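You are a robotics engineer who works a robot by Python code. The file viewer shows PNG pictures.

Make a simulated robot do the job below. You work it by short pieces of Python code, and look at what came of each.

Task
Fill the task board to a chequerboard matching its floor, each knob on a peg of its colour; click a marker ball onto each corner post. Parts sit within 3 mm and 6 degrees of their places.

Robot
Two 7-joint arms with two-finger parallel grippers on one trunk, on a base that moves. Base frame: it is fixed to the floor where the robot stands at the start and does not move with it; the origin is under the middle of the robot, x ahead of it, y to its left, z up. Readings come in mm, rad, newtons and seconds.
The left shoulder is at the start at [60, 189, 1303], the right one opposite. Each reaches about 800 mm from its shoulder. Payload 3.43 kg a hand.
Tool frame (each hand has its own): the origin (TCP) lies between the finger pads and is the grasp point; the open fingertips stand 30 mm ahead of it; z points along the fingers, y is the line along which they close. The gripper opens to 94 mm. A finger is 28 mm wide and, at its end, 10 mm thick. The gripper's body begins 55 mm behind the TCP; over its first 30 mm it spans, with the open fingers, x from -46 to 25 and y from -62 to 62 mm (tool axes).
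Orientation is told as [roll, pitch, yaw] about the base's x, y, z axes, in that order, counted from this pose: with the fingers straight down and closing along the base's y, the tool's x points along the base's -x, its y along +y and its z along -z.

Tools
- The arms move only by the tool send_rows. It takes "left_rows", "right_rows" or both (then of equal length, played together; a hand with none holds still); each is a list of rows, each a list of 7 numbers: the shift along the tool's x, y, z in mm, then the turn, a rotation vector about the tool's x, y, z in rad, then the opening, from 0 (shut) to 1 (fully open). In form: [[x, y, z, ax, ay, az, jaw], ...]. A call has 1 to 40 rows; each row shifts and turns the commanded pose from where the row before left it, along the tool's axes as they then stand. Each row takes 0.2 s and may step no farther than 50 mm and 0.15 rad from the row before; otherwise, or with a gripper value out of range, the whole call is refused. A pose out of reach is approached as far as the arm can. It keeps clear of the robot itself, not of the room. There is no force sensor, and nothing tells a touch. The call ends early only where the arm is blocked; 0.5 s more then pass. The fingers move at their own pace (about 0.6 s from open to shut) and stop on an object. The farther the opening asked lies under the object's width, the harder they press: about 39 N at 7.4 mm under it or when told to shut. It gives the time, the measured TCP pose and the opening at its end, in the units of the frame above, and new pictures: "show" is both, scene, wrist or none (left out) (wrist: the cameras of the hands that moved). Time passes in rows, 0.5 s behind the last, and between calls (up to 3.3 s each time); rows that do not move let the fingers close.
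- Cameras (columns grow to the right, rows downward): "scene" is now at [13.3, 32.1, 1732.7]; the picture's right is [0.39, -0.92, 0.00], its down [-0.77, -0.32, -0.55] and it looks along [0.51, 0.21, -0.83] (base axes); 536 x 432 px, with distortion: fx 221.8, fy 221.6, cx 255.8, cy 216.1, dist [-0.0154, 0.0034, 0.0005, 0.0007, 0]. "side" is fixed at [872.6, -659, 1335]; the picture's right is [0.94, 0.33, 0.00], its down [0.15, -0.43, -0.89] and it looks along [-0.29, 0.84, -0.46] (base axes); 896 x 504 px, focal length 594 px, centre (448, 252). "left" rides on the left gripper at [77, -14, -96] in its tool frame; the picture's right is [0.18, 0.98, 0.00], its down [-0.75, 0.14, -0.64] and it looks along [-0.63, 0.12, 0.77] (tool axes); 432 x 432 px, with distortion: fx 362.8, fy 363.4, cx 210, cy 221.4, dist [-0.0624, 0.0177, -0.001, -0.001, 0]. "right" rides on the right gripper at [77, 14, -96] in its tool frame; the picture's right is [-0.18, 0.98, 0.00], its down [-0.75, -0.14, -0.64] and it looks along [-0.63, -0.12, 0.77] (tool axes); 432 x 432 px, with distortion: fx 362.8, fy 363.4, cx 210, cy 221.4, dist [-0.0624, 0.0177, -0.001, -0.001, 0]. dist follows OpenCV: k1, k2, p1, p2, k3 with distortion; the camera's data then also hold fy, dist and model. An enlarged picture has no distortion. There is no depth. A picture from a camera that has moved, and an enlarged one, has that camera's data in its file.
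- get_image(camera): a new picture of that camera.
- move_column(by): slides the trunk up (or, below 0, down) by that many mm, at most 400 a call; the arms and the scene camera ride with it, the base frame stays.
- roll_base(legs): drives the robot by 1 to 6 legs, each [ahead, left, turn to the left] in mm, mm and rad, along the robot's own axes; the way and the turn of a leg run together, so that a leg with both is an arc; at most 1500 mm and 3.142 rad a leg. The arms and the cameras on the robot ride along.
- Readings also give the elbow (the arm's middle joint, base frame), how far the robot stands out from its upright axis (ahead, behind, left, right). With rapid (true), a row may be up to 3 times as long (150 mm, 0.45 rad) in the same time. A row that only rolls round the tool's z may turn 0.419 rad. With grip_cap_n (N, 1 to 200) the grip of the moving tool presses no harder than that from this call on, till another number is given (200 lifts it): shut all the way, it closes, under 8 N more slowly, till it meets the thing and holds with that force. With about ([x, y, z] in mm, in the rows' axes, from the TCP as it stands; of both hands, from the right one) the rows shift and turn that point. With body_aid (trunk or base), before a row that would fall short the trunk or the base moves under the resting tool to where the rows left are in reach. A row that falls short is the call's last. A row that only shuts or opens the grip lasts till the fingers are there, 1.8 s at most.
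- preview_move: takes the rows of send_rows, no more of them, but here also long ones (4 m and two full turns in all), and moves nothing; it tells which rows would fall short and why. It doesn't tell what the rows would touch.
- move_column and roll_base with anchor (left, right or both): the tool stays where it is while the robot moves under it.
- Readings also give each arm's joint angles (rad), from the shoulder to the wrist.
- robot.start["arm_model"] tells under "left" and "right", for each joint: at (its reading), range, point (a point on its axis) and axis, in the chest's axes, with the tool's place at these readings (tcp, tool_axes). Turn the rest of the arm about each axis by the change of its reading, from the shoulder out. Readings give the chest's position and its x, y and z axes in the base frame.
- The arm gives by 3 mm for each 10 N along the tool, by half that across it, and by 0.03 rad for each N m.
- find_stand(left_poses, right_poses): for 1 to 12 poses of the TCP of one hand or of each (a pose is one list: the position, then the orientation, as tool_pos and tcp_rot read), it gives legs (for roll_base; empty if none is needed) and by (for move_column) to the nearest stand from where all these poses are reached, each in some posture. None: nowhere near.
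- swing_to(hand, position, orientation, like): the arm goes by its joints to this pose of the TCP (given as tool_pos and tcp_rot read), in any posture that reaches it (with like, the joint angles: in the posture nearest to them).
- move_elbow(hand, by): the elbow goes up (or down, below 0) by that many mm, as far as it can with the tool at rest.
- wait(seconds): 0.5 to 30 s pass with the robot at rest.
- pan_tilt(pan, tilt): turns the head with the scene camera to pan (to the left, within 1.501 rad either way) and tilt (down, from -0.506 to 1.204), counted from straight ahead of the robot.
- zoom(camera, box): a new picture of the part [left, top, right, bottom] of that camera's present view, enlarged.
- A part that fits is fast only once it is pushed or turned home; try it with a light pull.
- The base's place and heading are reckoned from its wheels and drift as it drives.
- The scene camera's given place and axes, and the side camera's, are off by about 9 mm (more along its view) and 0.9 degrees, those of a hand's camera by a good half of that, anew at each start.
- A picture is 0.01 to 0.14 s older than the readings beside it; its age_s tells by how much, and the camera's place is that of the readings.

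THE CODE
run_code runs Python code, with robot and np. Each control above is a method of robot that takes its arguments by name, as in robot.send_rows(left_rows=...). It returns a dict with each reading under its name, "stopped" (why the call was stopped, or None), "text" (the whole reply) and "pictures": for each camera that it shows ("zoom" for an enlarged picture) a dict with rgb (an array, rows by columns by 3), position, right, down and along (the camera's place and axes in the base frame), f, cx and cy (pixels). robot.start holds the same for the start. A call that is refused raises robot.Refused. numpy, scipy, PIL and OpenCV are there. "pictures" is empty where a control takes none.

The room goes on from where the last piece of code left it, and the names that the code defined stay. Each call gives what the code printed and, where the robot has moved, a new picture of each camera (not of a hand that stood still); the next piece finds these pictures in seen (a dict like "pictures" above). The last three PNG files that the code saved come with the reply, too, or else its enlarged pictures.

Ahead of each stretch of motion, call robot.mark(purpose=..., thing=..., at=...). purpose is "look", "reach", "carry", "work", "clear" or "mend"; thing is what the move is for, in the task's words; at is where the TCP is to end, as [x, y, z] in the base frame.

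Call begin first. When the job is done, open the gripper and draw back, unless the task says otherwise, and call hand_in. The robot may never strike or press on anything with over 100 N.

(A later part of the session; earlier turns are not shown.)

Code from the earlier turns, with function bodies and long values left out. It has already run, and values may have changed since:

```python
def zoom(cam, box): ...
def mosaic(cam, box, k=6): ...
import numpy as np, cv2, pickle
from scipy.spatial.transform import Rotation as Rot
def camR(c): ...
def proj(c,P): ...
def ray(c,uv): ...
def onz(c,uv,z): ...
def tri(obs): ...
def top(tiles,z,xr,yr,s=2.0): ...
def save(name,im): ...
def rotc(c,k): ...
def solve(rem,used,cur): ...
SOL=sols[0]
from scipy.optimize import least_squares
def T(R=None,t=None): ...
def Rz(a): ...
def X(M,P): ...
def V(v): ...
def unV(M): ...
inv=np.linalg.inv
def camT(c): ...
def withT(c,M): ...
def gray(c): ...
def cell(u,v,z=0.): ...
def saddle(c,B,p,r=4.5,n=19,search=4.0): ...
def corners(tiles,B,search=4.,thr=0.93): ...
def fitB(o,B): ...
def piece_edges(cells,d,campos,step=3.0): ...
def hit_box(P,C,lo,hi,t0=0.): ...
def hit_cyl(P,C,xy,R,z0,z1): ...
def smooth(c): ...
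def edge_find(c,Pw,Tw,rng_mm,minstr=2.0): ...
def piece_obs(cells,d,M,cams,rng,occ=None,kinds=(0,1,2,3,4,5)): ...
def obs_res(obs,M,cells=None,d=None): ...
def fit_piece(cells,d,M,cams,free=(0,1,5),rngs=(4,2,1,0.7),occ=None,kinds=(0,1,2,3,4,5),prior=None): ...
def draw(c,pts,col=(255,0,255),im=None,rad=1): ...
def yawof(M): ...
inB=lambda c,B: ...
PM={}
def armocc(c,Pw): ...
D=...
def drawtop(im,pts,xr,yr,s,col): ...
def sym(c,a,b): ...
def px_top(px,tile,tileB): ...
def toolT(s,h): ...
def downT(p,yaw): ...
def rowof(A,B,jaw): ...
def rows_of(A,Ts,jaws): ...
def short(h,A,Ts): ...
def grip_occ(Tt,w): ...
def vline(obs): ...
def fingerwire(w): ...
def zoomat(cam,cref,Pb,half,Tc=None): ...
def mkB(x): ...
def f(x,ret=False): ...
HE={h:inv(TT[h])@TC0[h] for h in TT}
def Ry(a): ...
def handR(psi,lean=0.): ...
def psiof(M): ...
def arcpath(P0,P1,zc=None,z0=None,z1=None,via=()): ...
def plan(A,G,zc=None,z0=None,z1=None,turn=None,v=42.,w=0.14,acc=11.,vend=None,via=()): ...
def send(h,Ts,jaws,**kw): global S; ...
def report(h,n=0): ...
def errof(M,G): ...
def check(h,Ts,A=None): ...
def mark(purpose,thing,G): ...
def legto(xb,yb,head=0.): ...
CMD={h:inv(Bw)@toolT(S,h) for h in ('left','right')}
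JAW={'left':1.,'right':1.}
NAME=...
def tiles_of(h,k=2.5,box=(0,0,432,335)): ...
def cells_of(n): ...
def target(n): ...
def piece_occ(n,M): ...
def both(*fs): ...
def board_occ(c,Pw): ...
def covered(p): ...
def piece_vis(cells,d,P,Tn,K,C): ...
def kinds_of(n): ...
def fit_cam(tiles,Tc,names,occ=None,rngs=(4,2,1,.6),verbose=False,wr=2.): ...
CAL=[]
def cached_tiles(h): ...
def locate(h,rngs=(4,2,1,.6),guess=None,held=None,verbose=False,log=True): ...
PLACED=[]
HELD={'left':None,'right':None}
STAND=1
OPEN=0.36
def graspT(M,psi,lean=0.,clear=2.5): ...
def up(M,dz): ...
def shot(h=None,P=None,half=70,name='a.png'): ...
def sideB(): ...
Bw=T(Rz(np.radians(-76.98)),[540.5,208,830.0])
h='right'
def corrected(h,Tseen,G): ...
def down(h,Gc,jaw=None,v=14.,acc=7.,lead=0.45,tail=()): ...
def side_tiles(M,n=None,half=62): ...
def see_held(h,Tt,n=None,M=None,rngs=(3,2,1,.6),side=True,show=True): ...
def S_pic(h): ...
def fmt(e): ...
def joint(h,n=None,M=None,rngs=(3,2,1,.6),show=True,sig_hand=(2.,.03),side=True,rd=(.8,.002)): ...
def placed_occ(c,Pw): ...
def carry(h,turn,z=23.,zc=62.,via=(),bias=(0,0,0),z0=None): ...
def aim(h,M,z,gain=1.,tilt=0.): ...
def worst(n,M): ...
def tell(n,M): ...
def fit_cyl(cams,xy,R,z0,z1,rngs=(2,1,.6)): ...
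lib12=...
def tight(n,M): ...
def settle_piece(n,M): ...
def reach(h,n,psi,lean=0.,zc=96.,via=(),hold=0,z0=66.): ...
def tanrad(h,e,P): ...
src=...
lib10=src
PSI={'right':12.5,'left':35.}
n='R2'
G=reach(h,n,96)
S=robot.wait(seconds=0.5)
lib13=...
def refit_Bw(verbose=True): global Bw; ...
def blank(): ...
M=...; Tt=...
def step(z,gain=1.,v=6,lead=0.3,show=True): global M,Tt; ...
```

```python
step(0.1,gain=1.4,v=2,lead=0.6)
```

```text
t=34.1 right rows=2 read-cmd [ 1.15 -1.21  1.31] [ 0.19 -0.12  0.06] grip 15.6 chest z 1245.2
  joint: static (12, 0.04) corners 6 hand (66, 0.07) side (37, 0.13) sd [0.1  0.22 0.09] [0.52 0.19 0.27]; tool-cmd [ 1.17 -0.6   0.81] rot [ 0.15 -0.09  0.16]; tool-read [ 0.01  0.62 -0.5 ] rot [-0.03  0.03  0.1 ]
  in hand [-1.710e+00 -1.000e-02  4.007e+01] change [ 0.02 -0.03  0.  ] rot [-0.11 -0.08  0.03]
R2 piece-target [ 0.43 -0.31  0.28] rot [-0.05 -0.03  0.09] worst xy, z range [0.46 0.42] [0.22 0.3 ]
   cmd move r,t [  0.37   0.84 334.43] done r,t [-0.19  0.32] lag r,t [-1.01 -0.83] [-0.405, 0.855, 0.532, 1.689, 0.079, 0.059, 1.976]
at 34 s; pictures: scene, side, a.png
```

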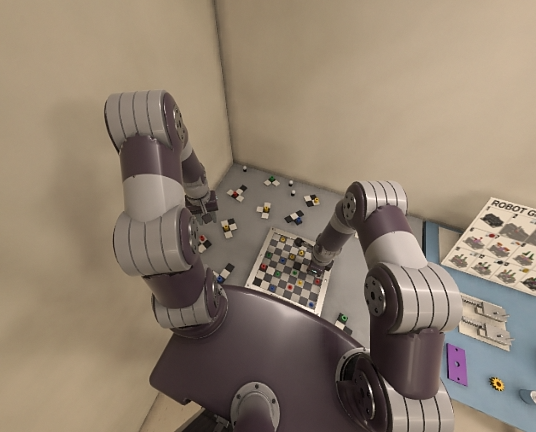

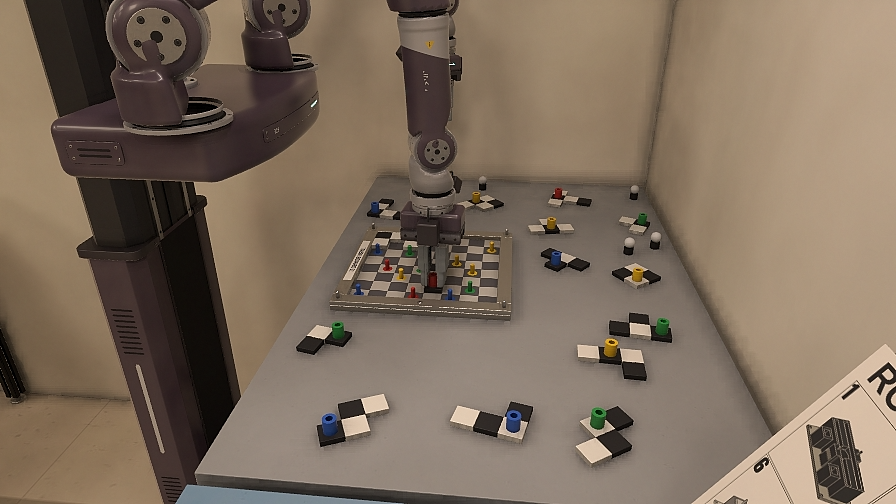

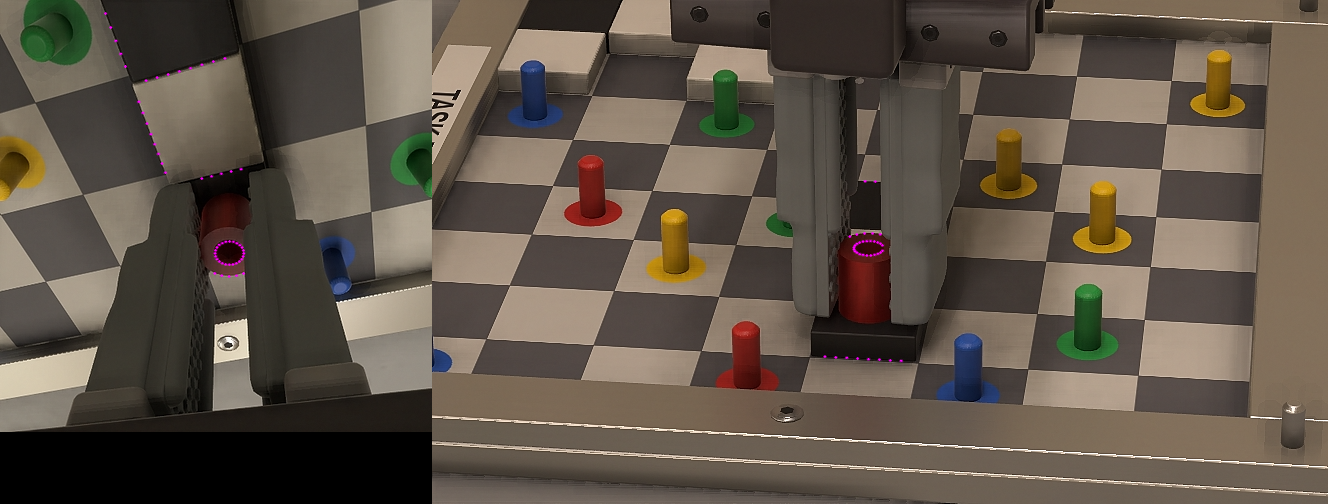

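```python
lib14 = r'''
def release():
    global Tt,M
    mark('clear',NAME[n],up(CMD[h],35)); send(h,[CMD[h]],OPEN)
    Tt,M=joint(h,sig_hand=(3,.05),show=False); tell(n,M); settle_piece(n,M); HELD[h]=None
def pick(name,psi,lean=0.,zc=96.,via=(),z0=66.,show=False):
    global n,Tt,M
    n=name; G=graspT(PM[n],psi,lean)
    Ts,u=plan(CMD[h],G,zc=zc,z0=z0,z1=G[2,3]+30,turn=psi-PSI[h],via=via,vend=5.)
    if not check(h,Ts): return False
    mark('reach',NAME[n],G); send(h,Ts+[Ts[-1]],[OPEN]*len(Ts)+[0]); PSI[h]=psi
    if S['stopped'] or not 13<S[h+'_grip_width']<18.5: print('bad grasp'); return False
    Tt,M=joint(h,n,PM[n],sig_hand=(3,.05),rngs=(5,3,2,1,.6),show=show); print('piece moved',fmt(errof(M,PM[n])))
    return True
def bring(turn,**kw):
    global Tt,M
    if not carry(h,turn,**kw): return False
    PSI[h]+=turn; Tt,M=joint(h); tell(n,M); print('lag r,t',tanrad(h,errof(Tt,CMD[h])[:3],Tt[:3,3]),S[h+'_joint angles']); return True
def remeasure(names=None,extra=()):
    """poses of the pieces lying in the board, from the side camera"""
    occs=[grip_occ(inv(Bw)@toolT(S,k),S[k+'_grip_width']+1) for k in('left','right')]
    for k in (names or PLACED):
        sd=side_tiles(PM[k],k)+list(extra); oc=both(*occs,board_occ,placed_occ,tight(k,PM[k]))
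        M2,info=fit_piece(cells_of(k),D,PM[k],sd,rngs=(1,.6),occ=oc,prior=np.array([.5,.5,0,0,0,20]))
        e=errof(M2,target(k)); print(k,np.round(e[[0,1,5]],2),'was',np.round(errof(PM[k],target(k))[[0,1,5]],2),info['n'],round(info['med'],2))
        if info['n']>30 and info['med']<0.15: PM[k]=M2
'''
open('lib14.py','w').write(lib14); exec(lib14)
release()
if pick('B3',-80): bring(65)
```

```text
t=34.8 right rows=1 read-cmd [ 1.45 -1.69 -0.19] [ 0.18 -0.24  0.06] grip 33.6 chest z 1245.1
  joint: static (12, 0.05) corners 6 hand (101, 0.07) side (83, 0.08) sd [0.08 0.09 0.08] [0.27 0.12 0.11]; tool-cmd [ 1.4  -1.32  0.19] rot [ 0.1  -0.2   0.11]; tool-read [-0.05  0.38  0.38] rot [-0.08  0.04  0.04]
  in hand [-1.12  0.49 39.72] change [-0.55  0.55  0.35] rot [-0.07  0.22 -0.05]
R2 piece-target [ 0.2  -0.52  0.02] rot [-0.18  0.09 -0.02] worst xy, z range [0.2  0.52] [-0.05  0.18]
t=39.7 right rows=18 read-cmd [ 0.27  0.41 -0.47] [-0.13  0.09  0.01] grip 15.2 chest z 1238.7
  joint: static (0, None) corners 0 hand (94, 0.07) side (76, 0.05) sd [0.56 0.11 0.52] [0.17 0.28 0.11]; tool-cmd [ 0.63  0.2  -0.58] rot [-0.12  0.08  0.01]; tool-read [ 0.36 -0.21 -0.1 ] rot [ 0.01 -0.01 -0.01]
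  in hand [ 1.89 -0.1  39.47] change [-1.64 -0.11 -0.08] rot [ 0.26 -0.04 -0.22]
piece moved [-1.27 -0.32 -0.18] rot [ 0.27 -0.05 -0.23]
t=44.4 right rows=18 read-cmd [ 2.75 -1.08  0.29] [ 0.02  0.19 -0.25] grip 15.2 chest z 1239.2
  joint: static (32, 0.11) corners 7 hand (94, 0.09) side (39, 0.07) sd [0.11 0.12 0.12] [0.17 0.26 0.12]; tool-cmd [ 2.5  -0.29  0.78] rot [-0.06  0.14 -0.19]; tool-read [-0.25  0.78  0.49] rot [-0.08 -0.05  0.07]
  in hand [ 1.81 -0.11 39.59] change [ 0.02  0.07 -0.12] rot [ 0.13 -0.13  0.15]
B3 piece-target [ 2.42 -0.27 23.67] rot [ 0.06  0.01 -0.04] worst xy, z range [2.43 0.28] [23.62 23.7 ]
lag r,t [ -1.8   -1.77 396.07] [-0.675, 0.735, 0.73, 1.314, 0.003, 0.368, 0.927]
at 44 s; pictures: scene, right, side, a.png
```

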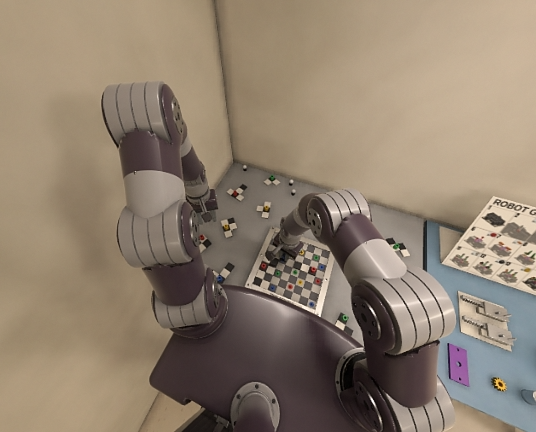

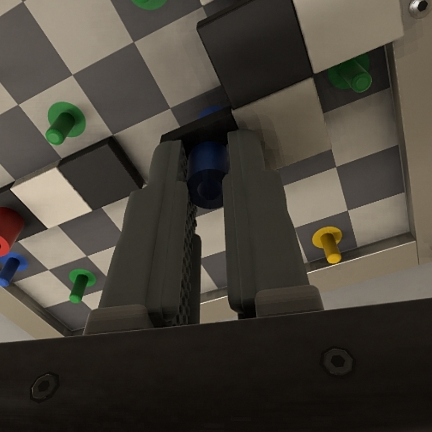

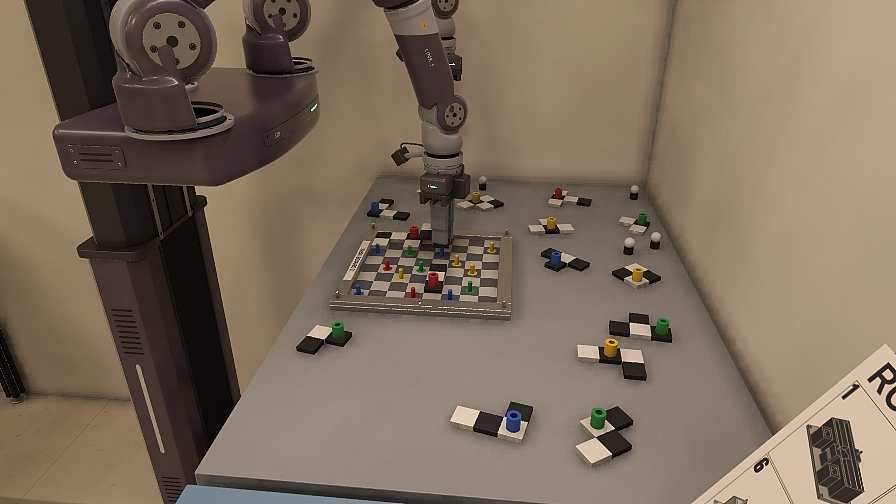

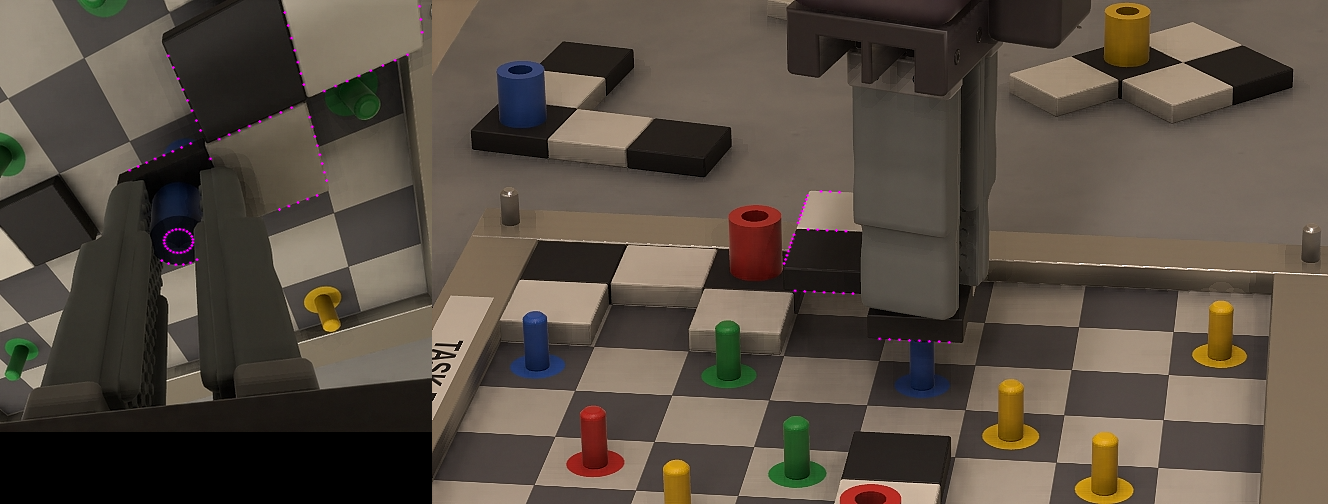

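```python
step(10.5,gain=0.8,v=5,lead=0.25)
```

```text
t=45.6 right rows=5 read-cmd [0.23 1.18 0.16] [ 0.02  0.19 -0.28] grip 15.2 chest z 1239.2
  joint: static (27, 0.15) corners 6 hand (93, 0.06) side (37, 0.05) sd [0.11 0.11 0.14] [0.19 0.28 0.12]; tool-cmd [1.41 0.25 0.18] rot [-0.03  0.08 -0.19]; tool-read [ 1.18 -0.92  0.02] rot [-0.05 -0.11  0.1 ]
  in hand [ 1.85 -0.11 39.53] change [-0.01 -0.03  0.05] rot [-0.01  0.03  0.09]
B3 piece-target [-0.57  0.49  9.95] rot [ 0.09 -0.01  0.08] worst xy, z range [0.6  0.51] [9.87 9.98]
   cmd move r,t [  1.39   1.38 398.48] done r,t [2.48 1.86] lag r,t [-0.69 -1.26] [-0.681, 0.784, 0.724, 1.278, 0.003, 0.361, 0.932]
at 46 s; pictures: scene, right, side, a.png
```

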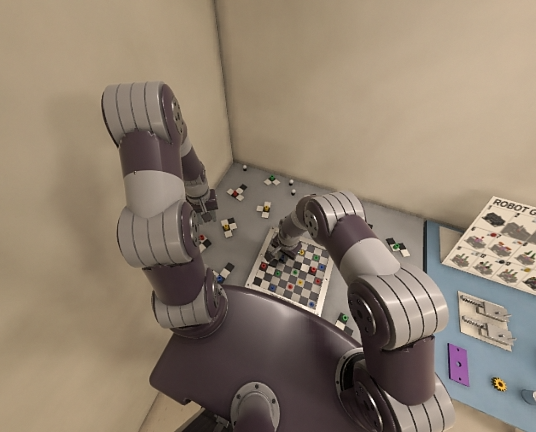

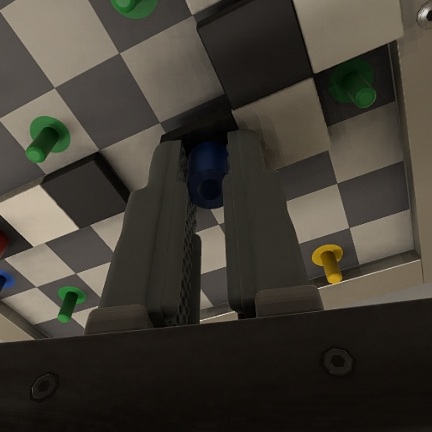

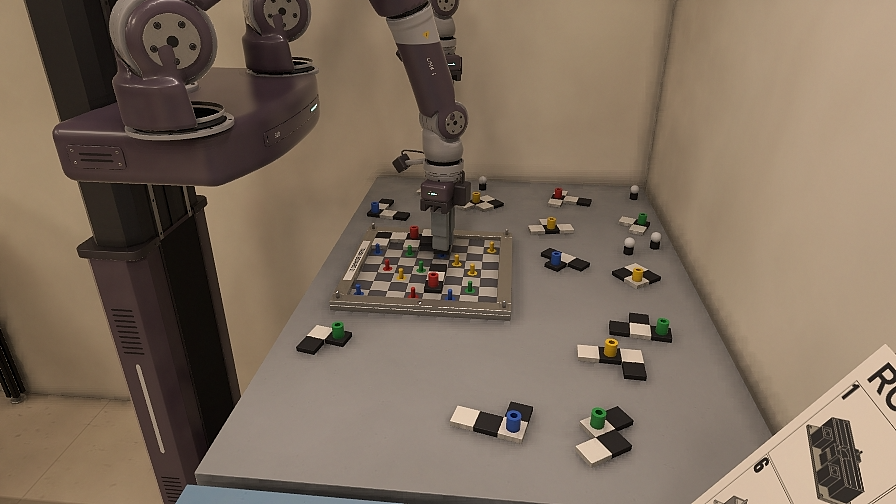

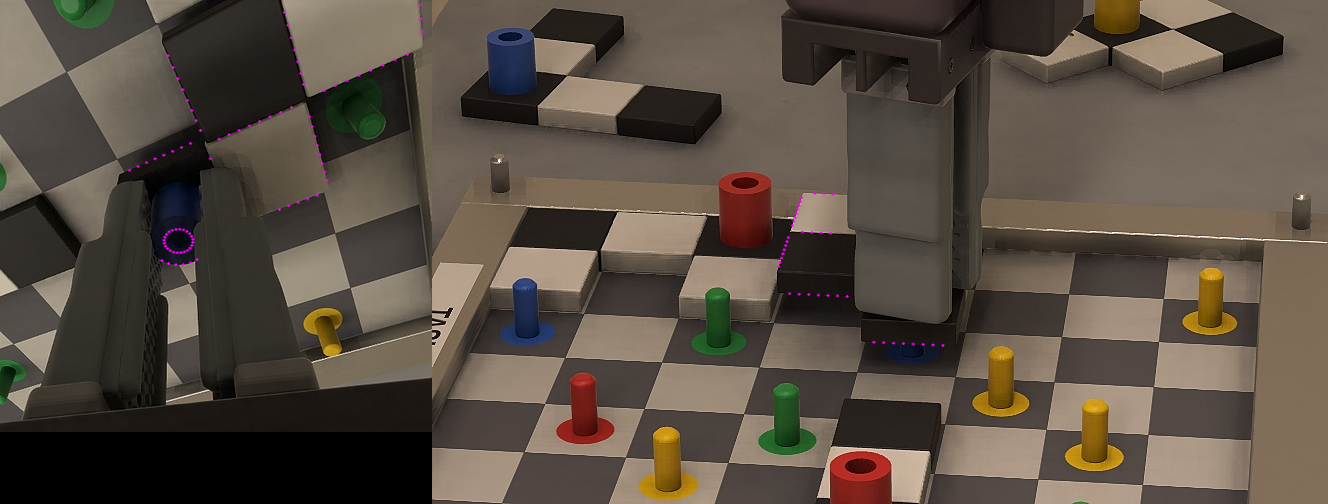

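```python
step(0.2,gain=1.5,v=4,lead=0.25)
```

```text
t=46.7 right rows=4 read-cmd [ 0.95 -0.09  0.82] [ 0.16  0.27 -0.17] grip 15.2 chest z 1239.2
  joint: static (25, 0.15) corners 6 hand (93, 0.07) side (19, 0.09) sd [0.14 0.11 0.13] [0.26 0.3  0.16]; tool-cmd [ 0.77 -0.1   0.21] rot [ 0.16  0.17 -0.04]; tool-read [-0.18 -0.   -0.6 ] rot [ 0.   -0.1   0.13]
  in hand [ 1.8   0.2  40.25] change [-0.28  0.12 -0.72] rot [-0.39  1.22  0.39]
B3 piece-target [-0.69 -0.35 -0.49] rot [-0.12  1.31  0.5 ] worst xy, z range [0.83 1.  ] [-0.86  1.3 ]
   cmd move r,t [-1.1200e+00 -2.1000e-01  3.9761e+02] done r,t [-0.58  0.62] lag r,t [-0.56 -0.54] [-0.682, 0.81, 0.728, 1.26, 0.002, 0.344, 0.935]
at 47 s; pictures: scene, right, side, a.png
```

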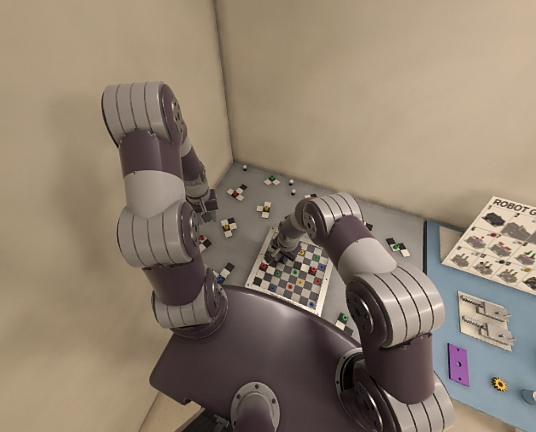

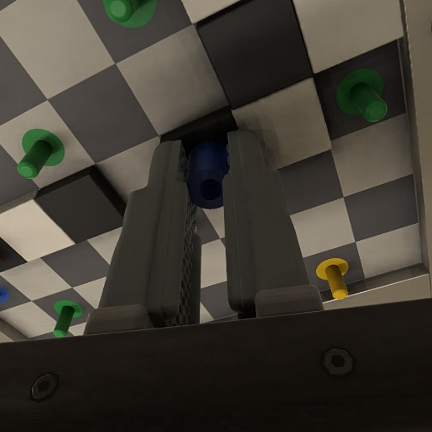

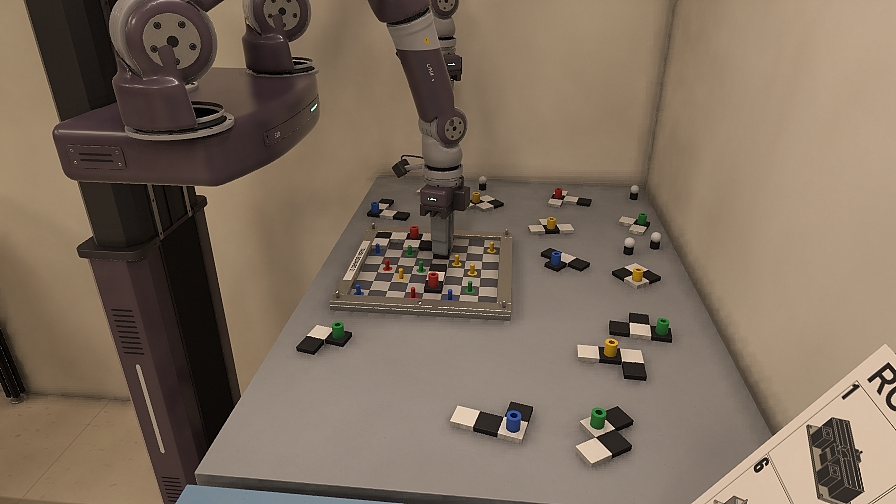

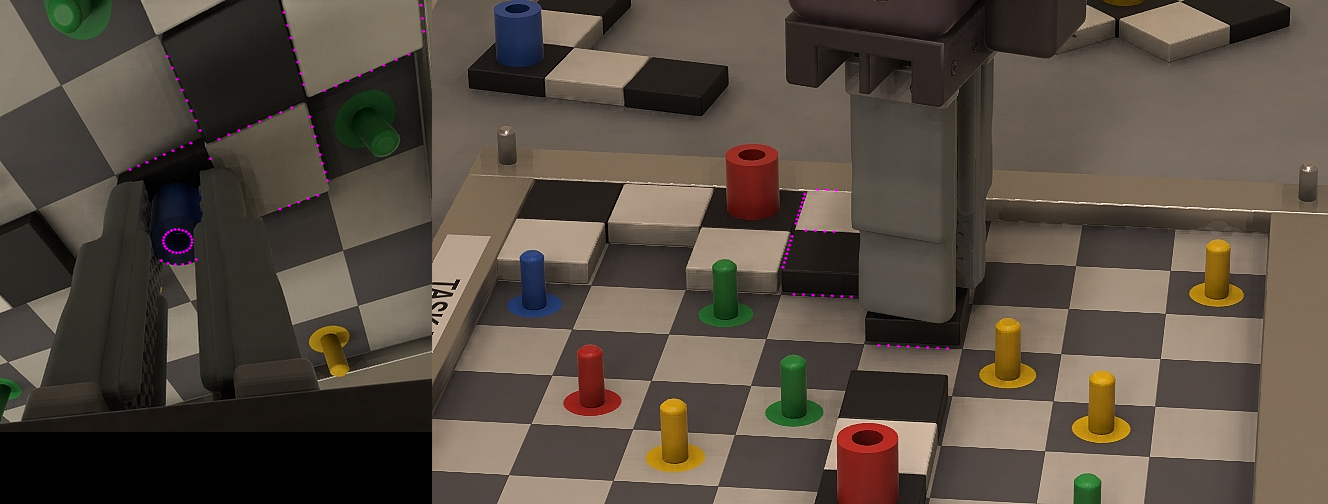

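```python
src=lib10.replace("side=True,rd=(.8,.002)):","side=True,rd=(.8,.002),flat=False):").replace("            return (np.concatenate(a)","            if flat: pr=np.r_[pr,M2[2,:2]/0.0008*0.3,M2[2,3]/flat*0.3]\n            return (np.concatenate(a)")
assert src!=lib10; lib10=src; exec(lib10)
Tt,M=joint(h,flat=0.15); tell(n,M)
def step(z,gain=1.,v=6,lead=0.3,show=True,relax=0.,shift=(0,0),dyaw=0.,ygain=1.):
    global Tt,M
    c0=CMD[h].copy(); p0=M[:3,3].copy(); lag=errof(Tt,CMD[h])[:3]
    Mx=T(Rz(-np.radians(dyaw))@M[:3,:3],M[:3,3]-[*shift,0])
    G=aim(h,Mx,z,gain=ygain); e=errof(Mx,target(n))[:2]; G[:2,3]+=e*(ygain-gain)+relax*lag[:2]
    down(h,G,v=v,acc=3,lead=lead)
    Tt,M=joint(h,show=show,sig_hand=(.04,.0007) if z<9 else (.15,.003)); tell(n,M)
    print('   cmd move r,t',tanrad(h,CMD[h][:3,3]-c0[:3,3],Tt[:3,3]),'done r,t',tanrad(h,M[:3,3]-p0,Tt[:3,3])[:2],'lag r,t',tanrad(h,errof(Tt,CMD[h])[:3],Tt[:3,3])[:2],S[h+'_joint angles'])
lib14=lib14.replace("Tt,M=joint(h,sig_hand=(3,.05),show=False)","Tt,M=joint(h,sig_hand=(3,.05),show=False,flat=0.1)"); exec(lib14)
np.set_printoptions(suppress=True)
```

```text
joint: static (25, 0.11) corners 6 hand (92, 0.11) side (19, 0.59) sd [0.14 0.11 0.13] [0.05 0.05 0.15]; tool-cmd [ 0.76 -0.09  0.21] rot [ 0.15  0.16 -0.04]; tool-read [-0.2   0.   -0.61] rot [-0.01 -0.11  0.13]
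  in hand [ 1.81 -0.11 39.71] change [ 0.29 -0.09  0.54] rot [ 0.13 -1.29 -0.38]
B3 piece-target [-0.41 -0.44  0.04] rot [0.   0.01 0.12] worst xy, z range [0.44 0.6 ] [0.04 0.05]
at 47 s; pictures: a.png
```

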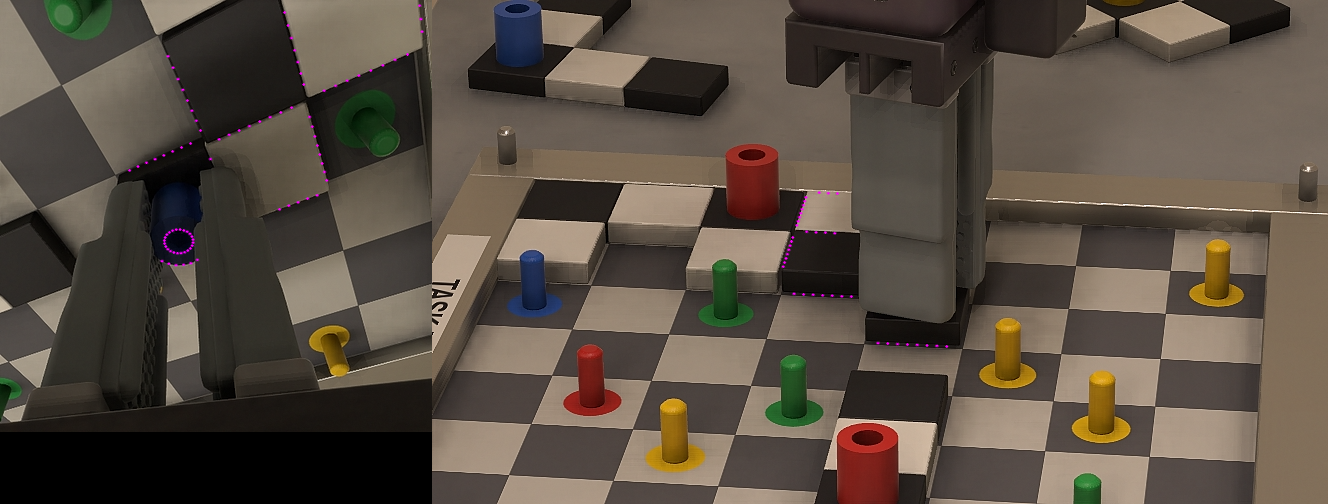

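```python
release()
if pick('G4',60):
    remeasure()
    bring(-167)
```

```text
t=47.4 right rows=1 read-cmd [-0.54 -0.78  1.42] [ 0.13  0.16 -0.17] grip 34.1 chest z 1239.2
  joint: static (24, 0.13) corners 6 hand (122, 0.08) side (14, 0.32) sd [0.12 0.08 0.08] [0.05 0.05 0.12]; tool-cmd [ 0.45 -1.35  0.36] rot [ 0.1   0.1  -0.05]; tool-read [ 0.98 -0.57 -1.05] rot [-0.03 -0.06  0.12]
  in hand [ 0.47  0.06 39.92] change [ 0.18  1.34 -0.21] rot [0.05 0.06 0.11]
B3 piece-target [-0.5  -0.39 -0.01] rot [0.   0.   0.22] worst xy, z range [0.55 0.68] [-0.01 -0.01]
t=51.6 right rows=18 read-cmd [ 0.83 -1.03  0.13] [ 0.23  0.4  -0.01] grip 15.2 chest z 1240.4
  joint: static (0, None) corners 0 hand (85, 0.02) side (63, 0.02) sd [0.56 0.38 0.49] [0.2  0.21 0.17]; tool-cmd [ 0.89 -0.87 -0.07] rot [ 0.24  0.39 -0.  ]; tool-read [ 0.05  0.15 -0.2 ] rot [ 0.01 -0.01  0.01]
  in hand [-0.93 -0.16 39.98] change [-0.17 -0.26  0.01] rot [ 0.03  0.12 -0.07]
piece moved [-0.11 -0.1  -0.19] rot [ 0.04  0.11 -0.06]
R3 [ 0.07 -0.47 -0.07] was [ 0.24 -0.55  0.04] 93 0.09
R2 [ 0.04 -0.48  0.06] was [ 0.2  -0.52 -0.02] 87 0.07
B3 [-0.47 -0.38  0.  ] was [-0.5  -0.39  0.22] 89 0.09
t=57.3 right rows=27 read-cmd [ 0.78 -1.34 -1.02] [0.01 0.11 0.1 ] grip 15.2 chest z 1242.4
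  joint: static (64, 0.17) corners 5 hand (85, 0.1) side (48, 0.05) sd [0.11 0.11 0.09] [0.19 0.18 0.16]; tool-cmd [ 1.94 -1.69 -1.81] rot [-0.02  0.09  0.16]; tool-read [ 1.17 -0.35 -0.79] rot [-0.03 -0.02  0.06]
  in hand [-1.25 -0.09 40.61] change [ 0.33 -0.02 -0.63] rot [ 0.12  0.17 -0.13]
G4 piece-target [ 2.21 -1.72 20.55] rot [0.11 0.26 0.02] worst xy, z range [2.21 1.74] [20.46 20.84]
lag r,t [ -2.24  -1.26 388.54] [-0.342, 0.911, 0.375, 1.602, -0.007, 0.255, 2.215]
at 57 s; pictures: scene, right, side, a.png
```

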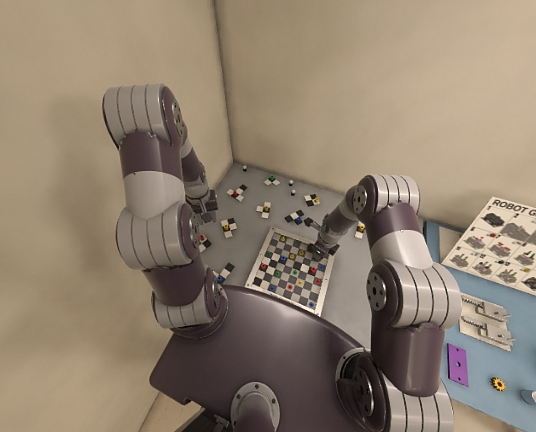

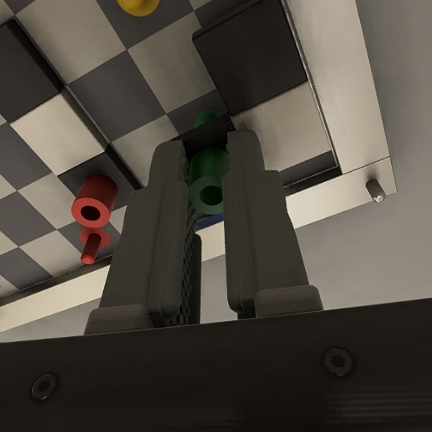

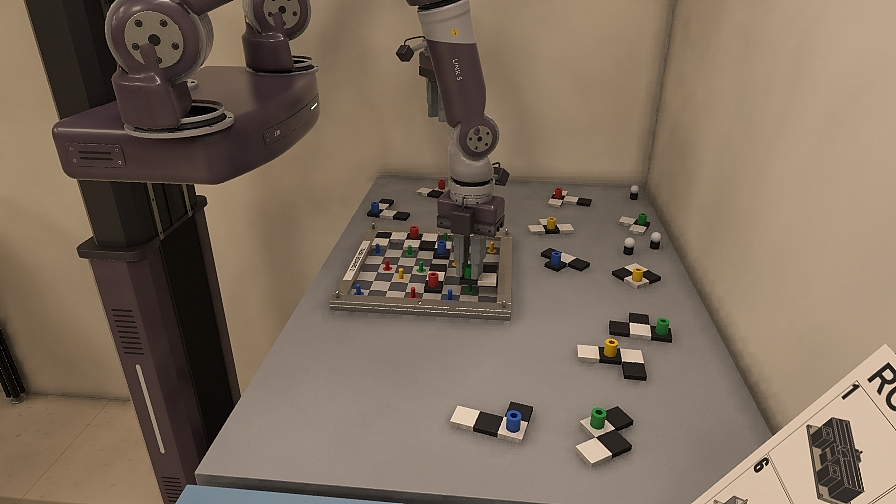

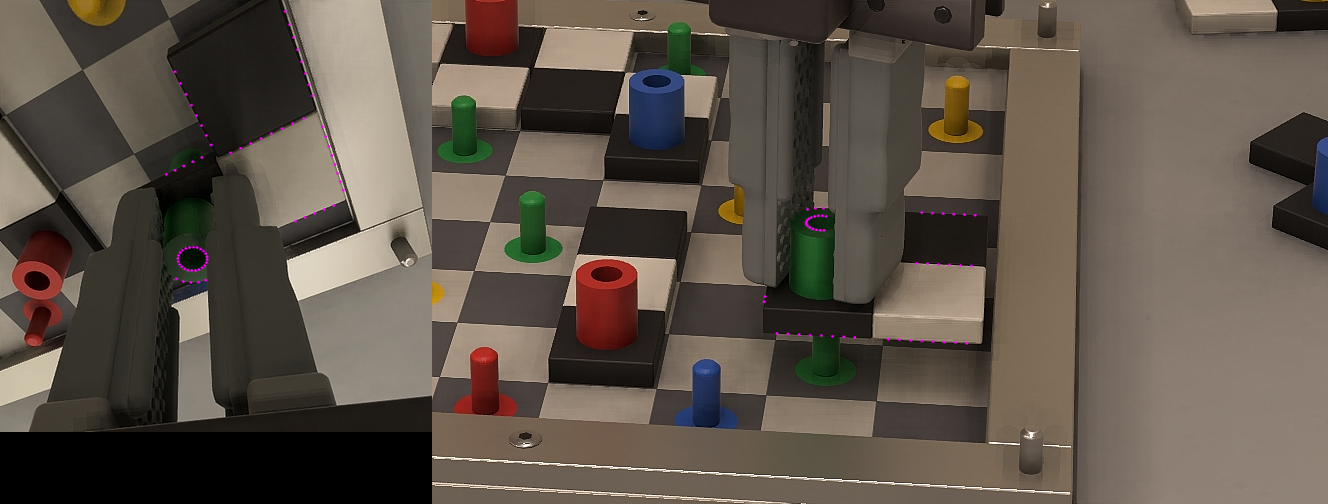

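```python
S=robot.wait(seconds=0.5); report(h)
Tt,M=joint(h); tell(n,M)
```

```text
t=57.8 right rows=0 read-cmd [ 0.75 -1.44 -0.72] [0.14 0.13 0.15] grip 15.2 chest z 1242.4
  joint: static (64, 0.13) corners 5 hand (85, 0.11) side (48, 0.05) sd [0.11 0.11 0.09] [0.19 0.18 0.17]; tool-cmd [ 1.89 -1.78 -1.29] rot [0.06 0.11 0.2 ]; tool-read [ 1.13 -0.34 -0.58] rot [-0.08 -0.02  0.05]
  in hand [-1.33 -0.06 40.79] change [ 0.08  0.   -0.18] rot [-0.   -0.01 -0.04]
G4 piece-target [ 2.22 -1.75 20.89] rot [0.18 0.27 0.03] worst xy, z range [2.23 1.78] [20.78 21.24]
at 58 s; pictures: scene, side, a.png
```

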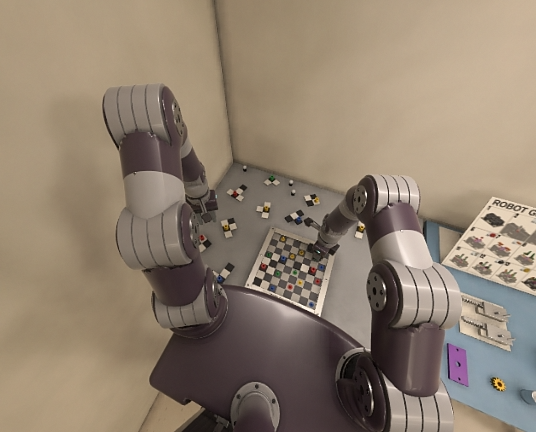

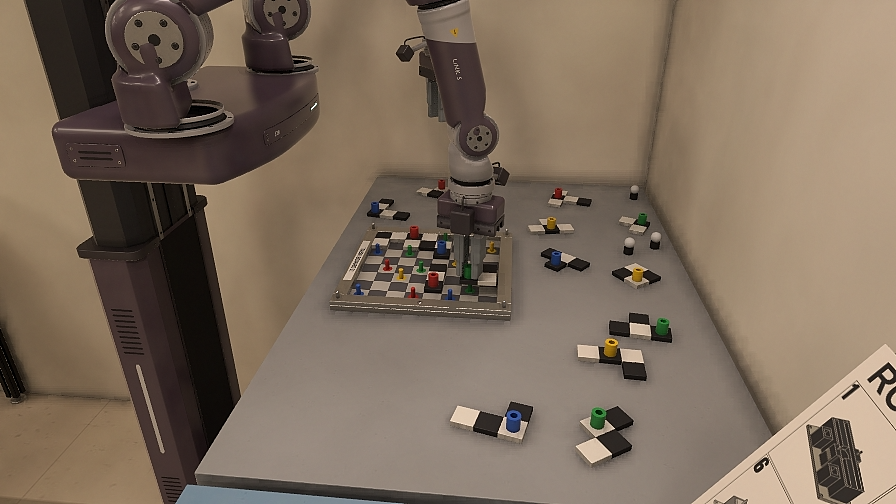

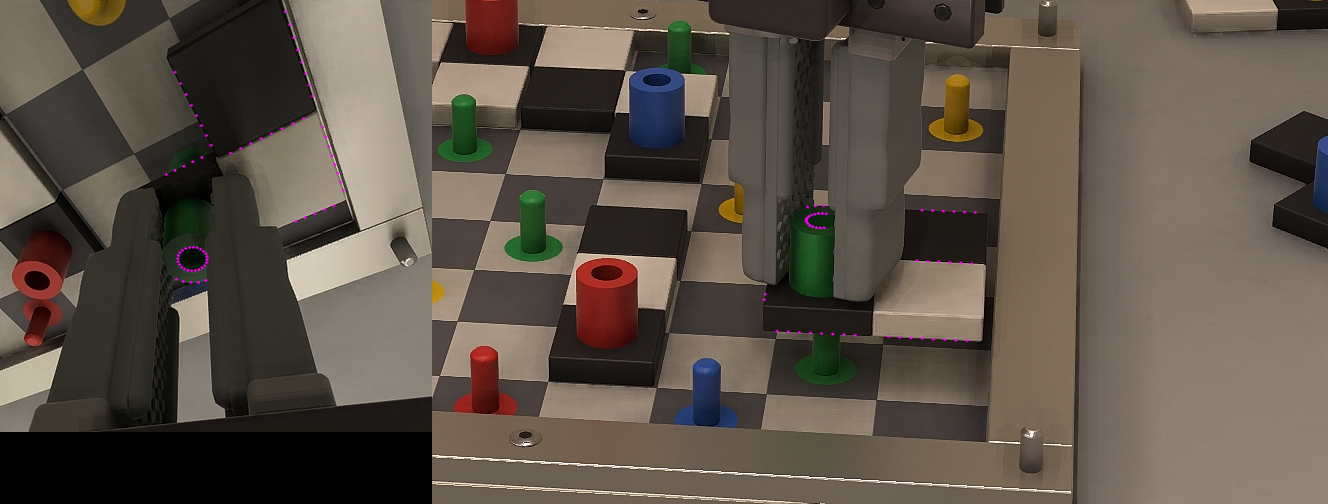

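```python
def down(h,Gc,jaw=None,v=14.,acc=7.,lead=0.45,tail=()):
    """descent; the sideways part of the way is done first"""
    A=CMD[h]; Ts,u=plan(A,Gc,v=v,acc=acc); k=np.clip(u/lead,0,1); k[-1]=1
    rv=Rot.from_matrix(A[:3,:3].T@Gc[:3,:3]).as_rotvec()
    Ts=[T(A[:3,:3]@Rot.from_rotvec(rv*b).as_matrix(),A[:3,3]+(Gc[:3,3]-A[:3,3])*[b,b,a]) for a,b in zip(u,k)]
    j=[JAW[h] if jaw is None else jaw]*len(Ts)
    return send(h,Ts+[Ts[-1]]*len(tail),j+list(tail))
step(10.5,gain=1.,relax=0.35,v=3,lead=0.1)
```

```text
t=59.2 right rows=5 read-cmd [ 0.28 -0.25  1.07] [ 0.06  0.28 -0.39] grip 15.2 chest z 1242.4
  joint: static (58, 0.14) corners 3 hand (85, 0.13) side (48, 0.09) sd [0.1  0.1  0.08] [0.13 0.14 0.12]; tool-cmd [ 1.48 -0.49  1.17] rot [ 0.01  0.18 -0.25]; tool-read [ 1.2  -0.24  0.1 ] rot [-0.05 -0.1   0.14]
  in hand [-1.33 -0.14 40.73] change [-0.02 -0.07  0.06] rot [ 0.01 -0.09  0.05]
G4 piece-target [ 0.19  0.54 13.02] rot [ 0.14  0.24 -0.4 ] worst xy, z range [0.5  0.85] [12.92 13.32]
   cmd move r,t [  1.59   1.09 391.53] done r,t [2.85 1.14] lag r,t [-0.97 -1.23] [-0.346, 0.939, 0.372, 1.576, -0.009, 0.257, 2.227]
at 59 s; pictures: scene, right, side, a.png
```

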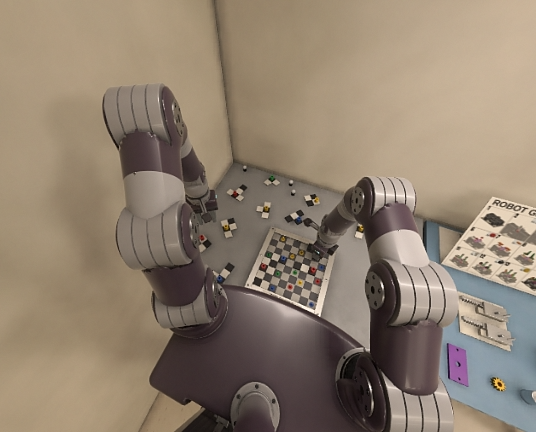

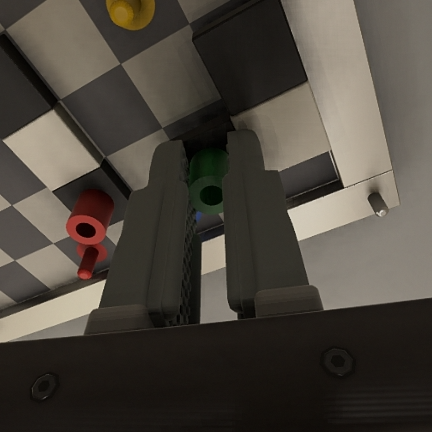

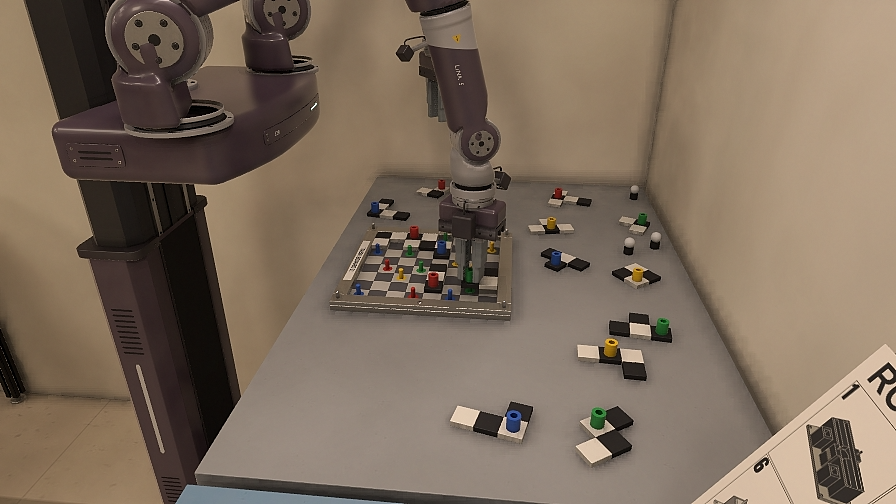

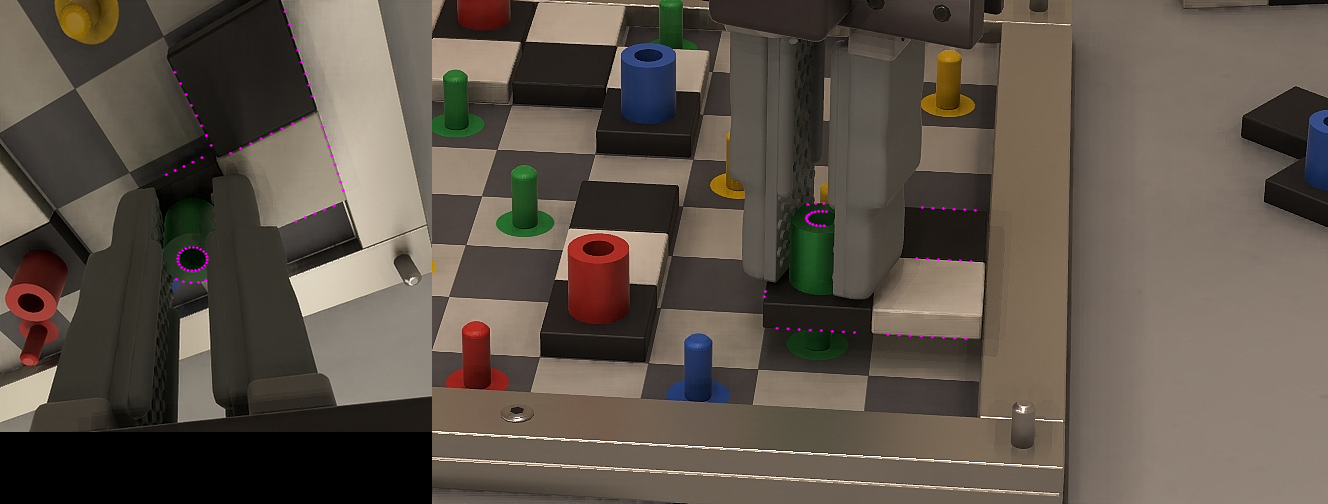

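```python
step(0.3,gain=1.2,v=4,lead=0.2)
```

```text
t=60.4 right rows=5 read-cmd [1.49 0.19 0.3 ] [-0.01  0.06 -0.15] grip 15.2 chest z 1242.4
  joint: static (53, 0.17) corners 2 hand (63, 0.13) side (48, 0.14) sd [0.11 0.12 0.08] [0.09 0.1  0.07]; tool-cmd [ 1.41 -0.63  0.88] rot [-0.1   0.08 -0.13]; tool-read [-0.08 -0.82  0.58] rot [-0.09  0.03  0.02]
  in hand [-1.33 -0.15 40.74] change [-0.   -0.01 -0.  ] rot [-0.    0.    0.01]
G4 piece-target [-0.05 -0.33  0.  ] rot [0.03 0.15 0.13] worst xy, z range [0.15 0.43] [-0.04  0.15]
   cmd move r,t [ -0.54   0.44 390.79] done r,t [-0.74  0.52] lag r,t [-1.07 -1.11] [-0.347, 0.974, 0.379, 1.552, -0.014, 0.239, 2.227]
at 60 s; pictures: scene, right, side, a.png
```

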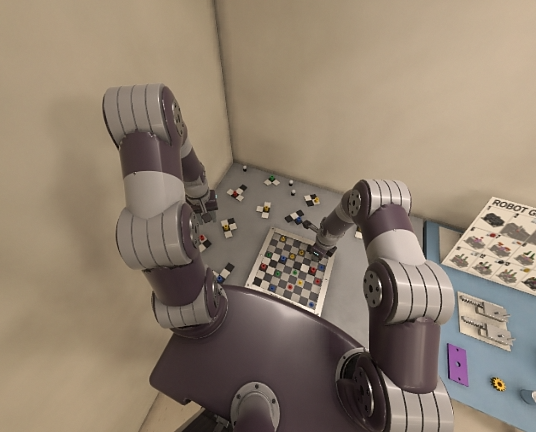

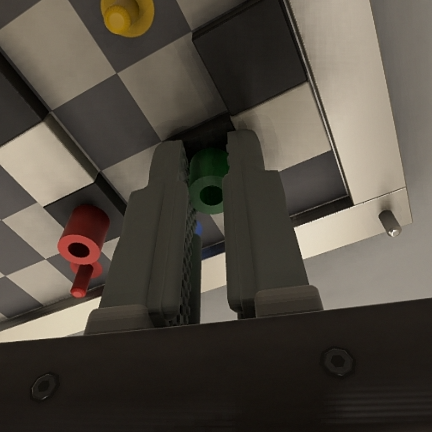

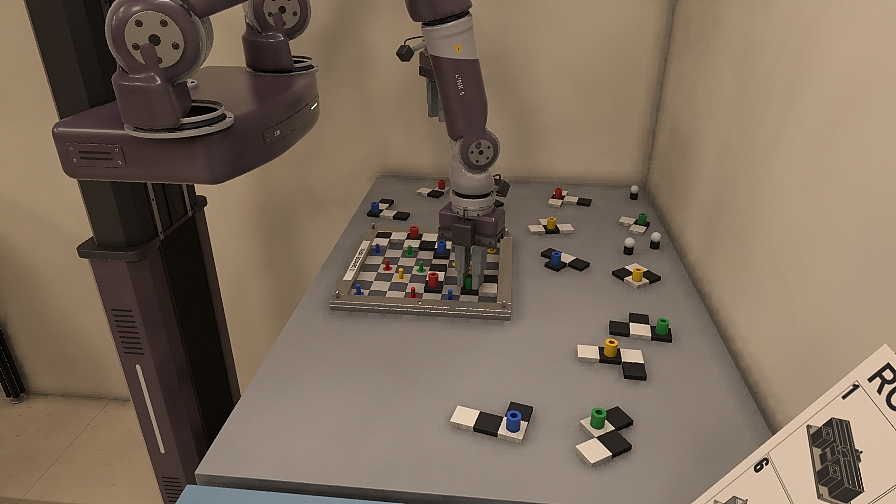

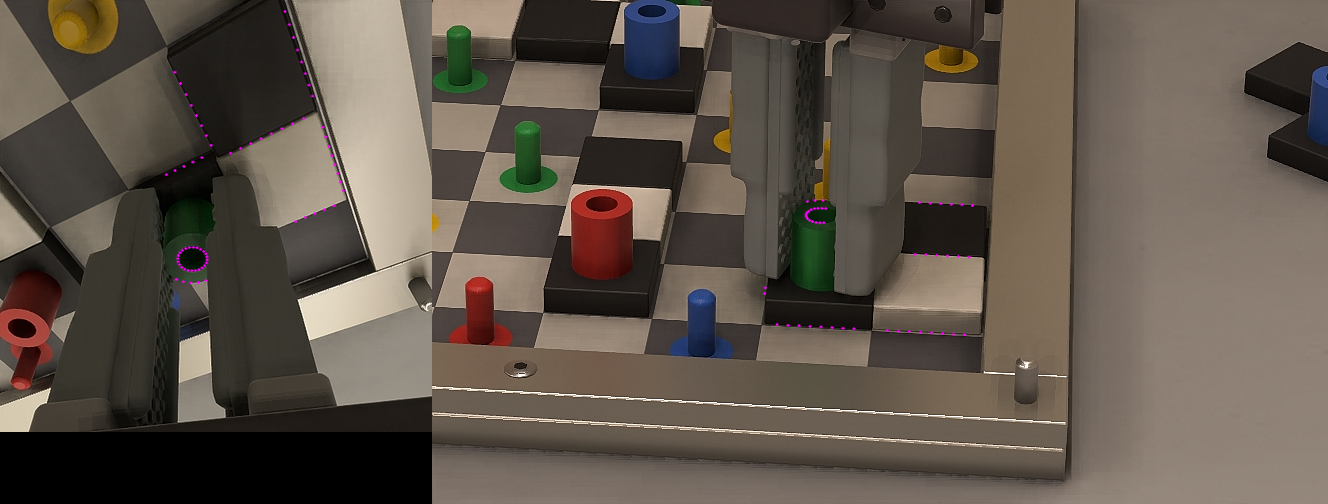

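```python
def rebase(h,since=0,k=12):
    """move my bookkeeping of the commanded pose by the mean lag seen lately (nothing moves)"""
    cs=[c for c in CAL if c['h']==h and c['stand']==STAND and c['t']>since and c['info']['n']>0][-k:]
    e=np.mean([errof(c['Tc']@inv(HE[h]),c['cmd'])[:3] for c in cs],0); print('mean lag',np.round(e,2),len(cs))
    CMD[h][:3,3]+=e
    for c in CAL:
        if c['h']==h and c['stand']==STAND: c['cmd'][:3,3]+=e
release(); rebase(h,since=30)
if pick('B2',-10):
    remeasure(['G4'])
    bring(-76,z=25)
```

```text
t=61.0 right rows=1 read-cmd [1.99 0.58 0.5 ] [-0.12  0.09 -0.15] grip 34.3 chest z 1242.4
  joint: static (22, 0.05) corners 2 hand (96, 0.12) side (78, 0.12) sd [0.11 0.06 0.07] [0.04 0.05 0.17]; tool-cmd [ 2.09 -0.51  0.94] rot [-0.14  0.08 -0.15]; tool-read [ 0.11 -1.09  0.45] rot [-0.02 -0.01  0.01]
  in hand [-1.   -0.5  40.81] change [-0.42 -0.24 -0.07] rot [ 0.01 -0.14  0.26]
G4 piece-target [ 0.22 -0.48  0.  ] rot [0.   0.01 0.36] worst xy, z range [0.32 0.77] [0.   0.01]
mean lag [ 1.44 -0.72  0.22] 12
t=66.6 right rows=21 read-cmd [0.37 0.43 0.33] [-0.3  -0.06 -0.14] grip 15.9 chest z 1241.4
  joint: static (6, 0.2) corners 0 hand (103, 0.04) side (54, 0.03) sd [0.3  0.12 0.29] [0.18 0.26 0.14]; tool-cmd [ 0.68  0.33 -0.36] rot [-0.26 -0.08 -0.07]; tool-read [ 0.31 -0.1  -0.69] rot [ 0.04 -0.02  0.07]
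  in hand [ 0.5  -0.11 38.86] change [ 0.43 -0.29  1.33] rot [-0.05 -0.14 -0.71]
piece moved [ 0.76 -0.36  0.64] rot [-0.01 -0.16 -0.64]
G4 [ 0.16 -0.45  0.36] was [ 0.22 -0.48  0.36] 6 0.03
t=70.7 right rows=16 read-cmd [-1.32 -0.54 -1.2 ] [ 0.19  0.1  -0.23] grip 15.9 chest z 1238.1
  joint: static (4, 0.1) corners 2 hand (103, 0.05) side (53, 0.07) sd [0.11 0.14 0.1 ] [0.24 0.17 0.15]; tool-cmd [-1.21 -1.1  -1.43] rot [ 0.19  0.11 -0.17]; tool-read [ 0.11 -0.57 -0.22] rot [0.   0.02 0.06]
  in hand [ 0.53 -0.12 38.72] change [-0.03 -0.01  0.15] rot [-0.19  0.27 -0.16]
B2 piece-target [-1.31 -0.98 23.72] rot [-0.    0.38 -0.33] worst xy, z range [1.4  1.07] [23.62 24.22]
lag r,t [ -0.39   1.59 213.27] [-0.496, 0.089, 1.433, 1.609, 0.855, 0.007, 1.14]
at 71 s; pictures: scene, right, side, a.png
```

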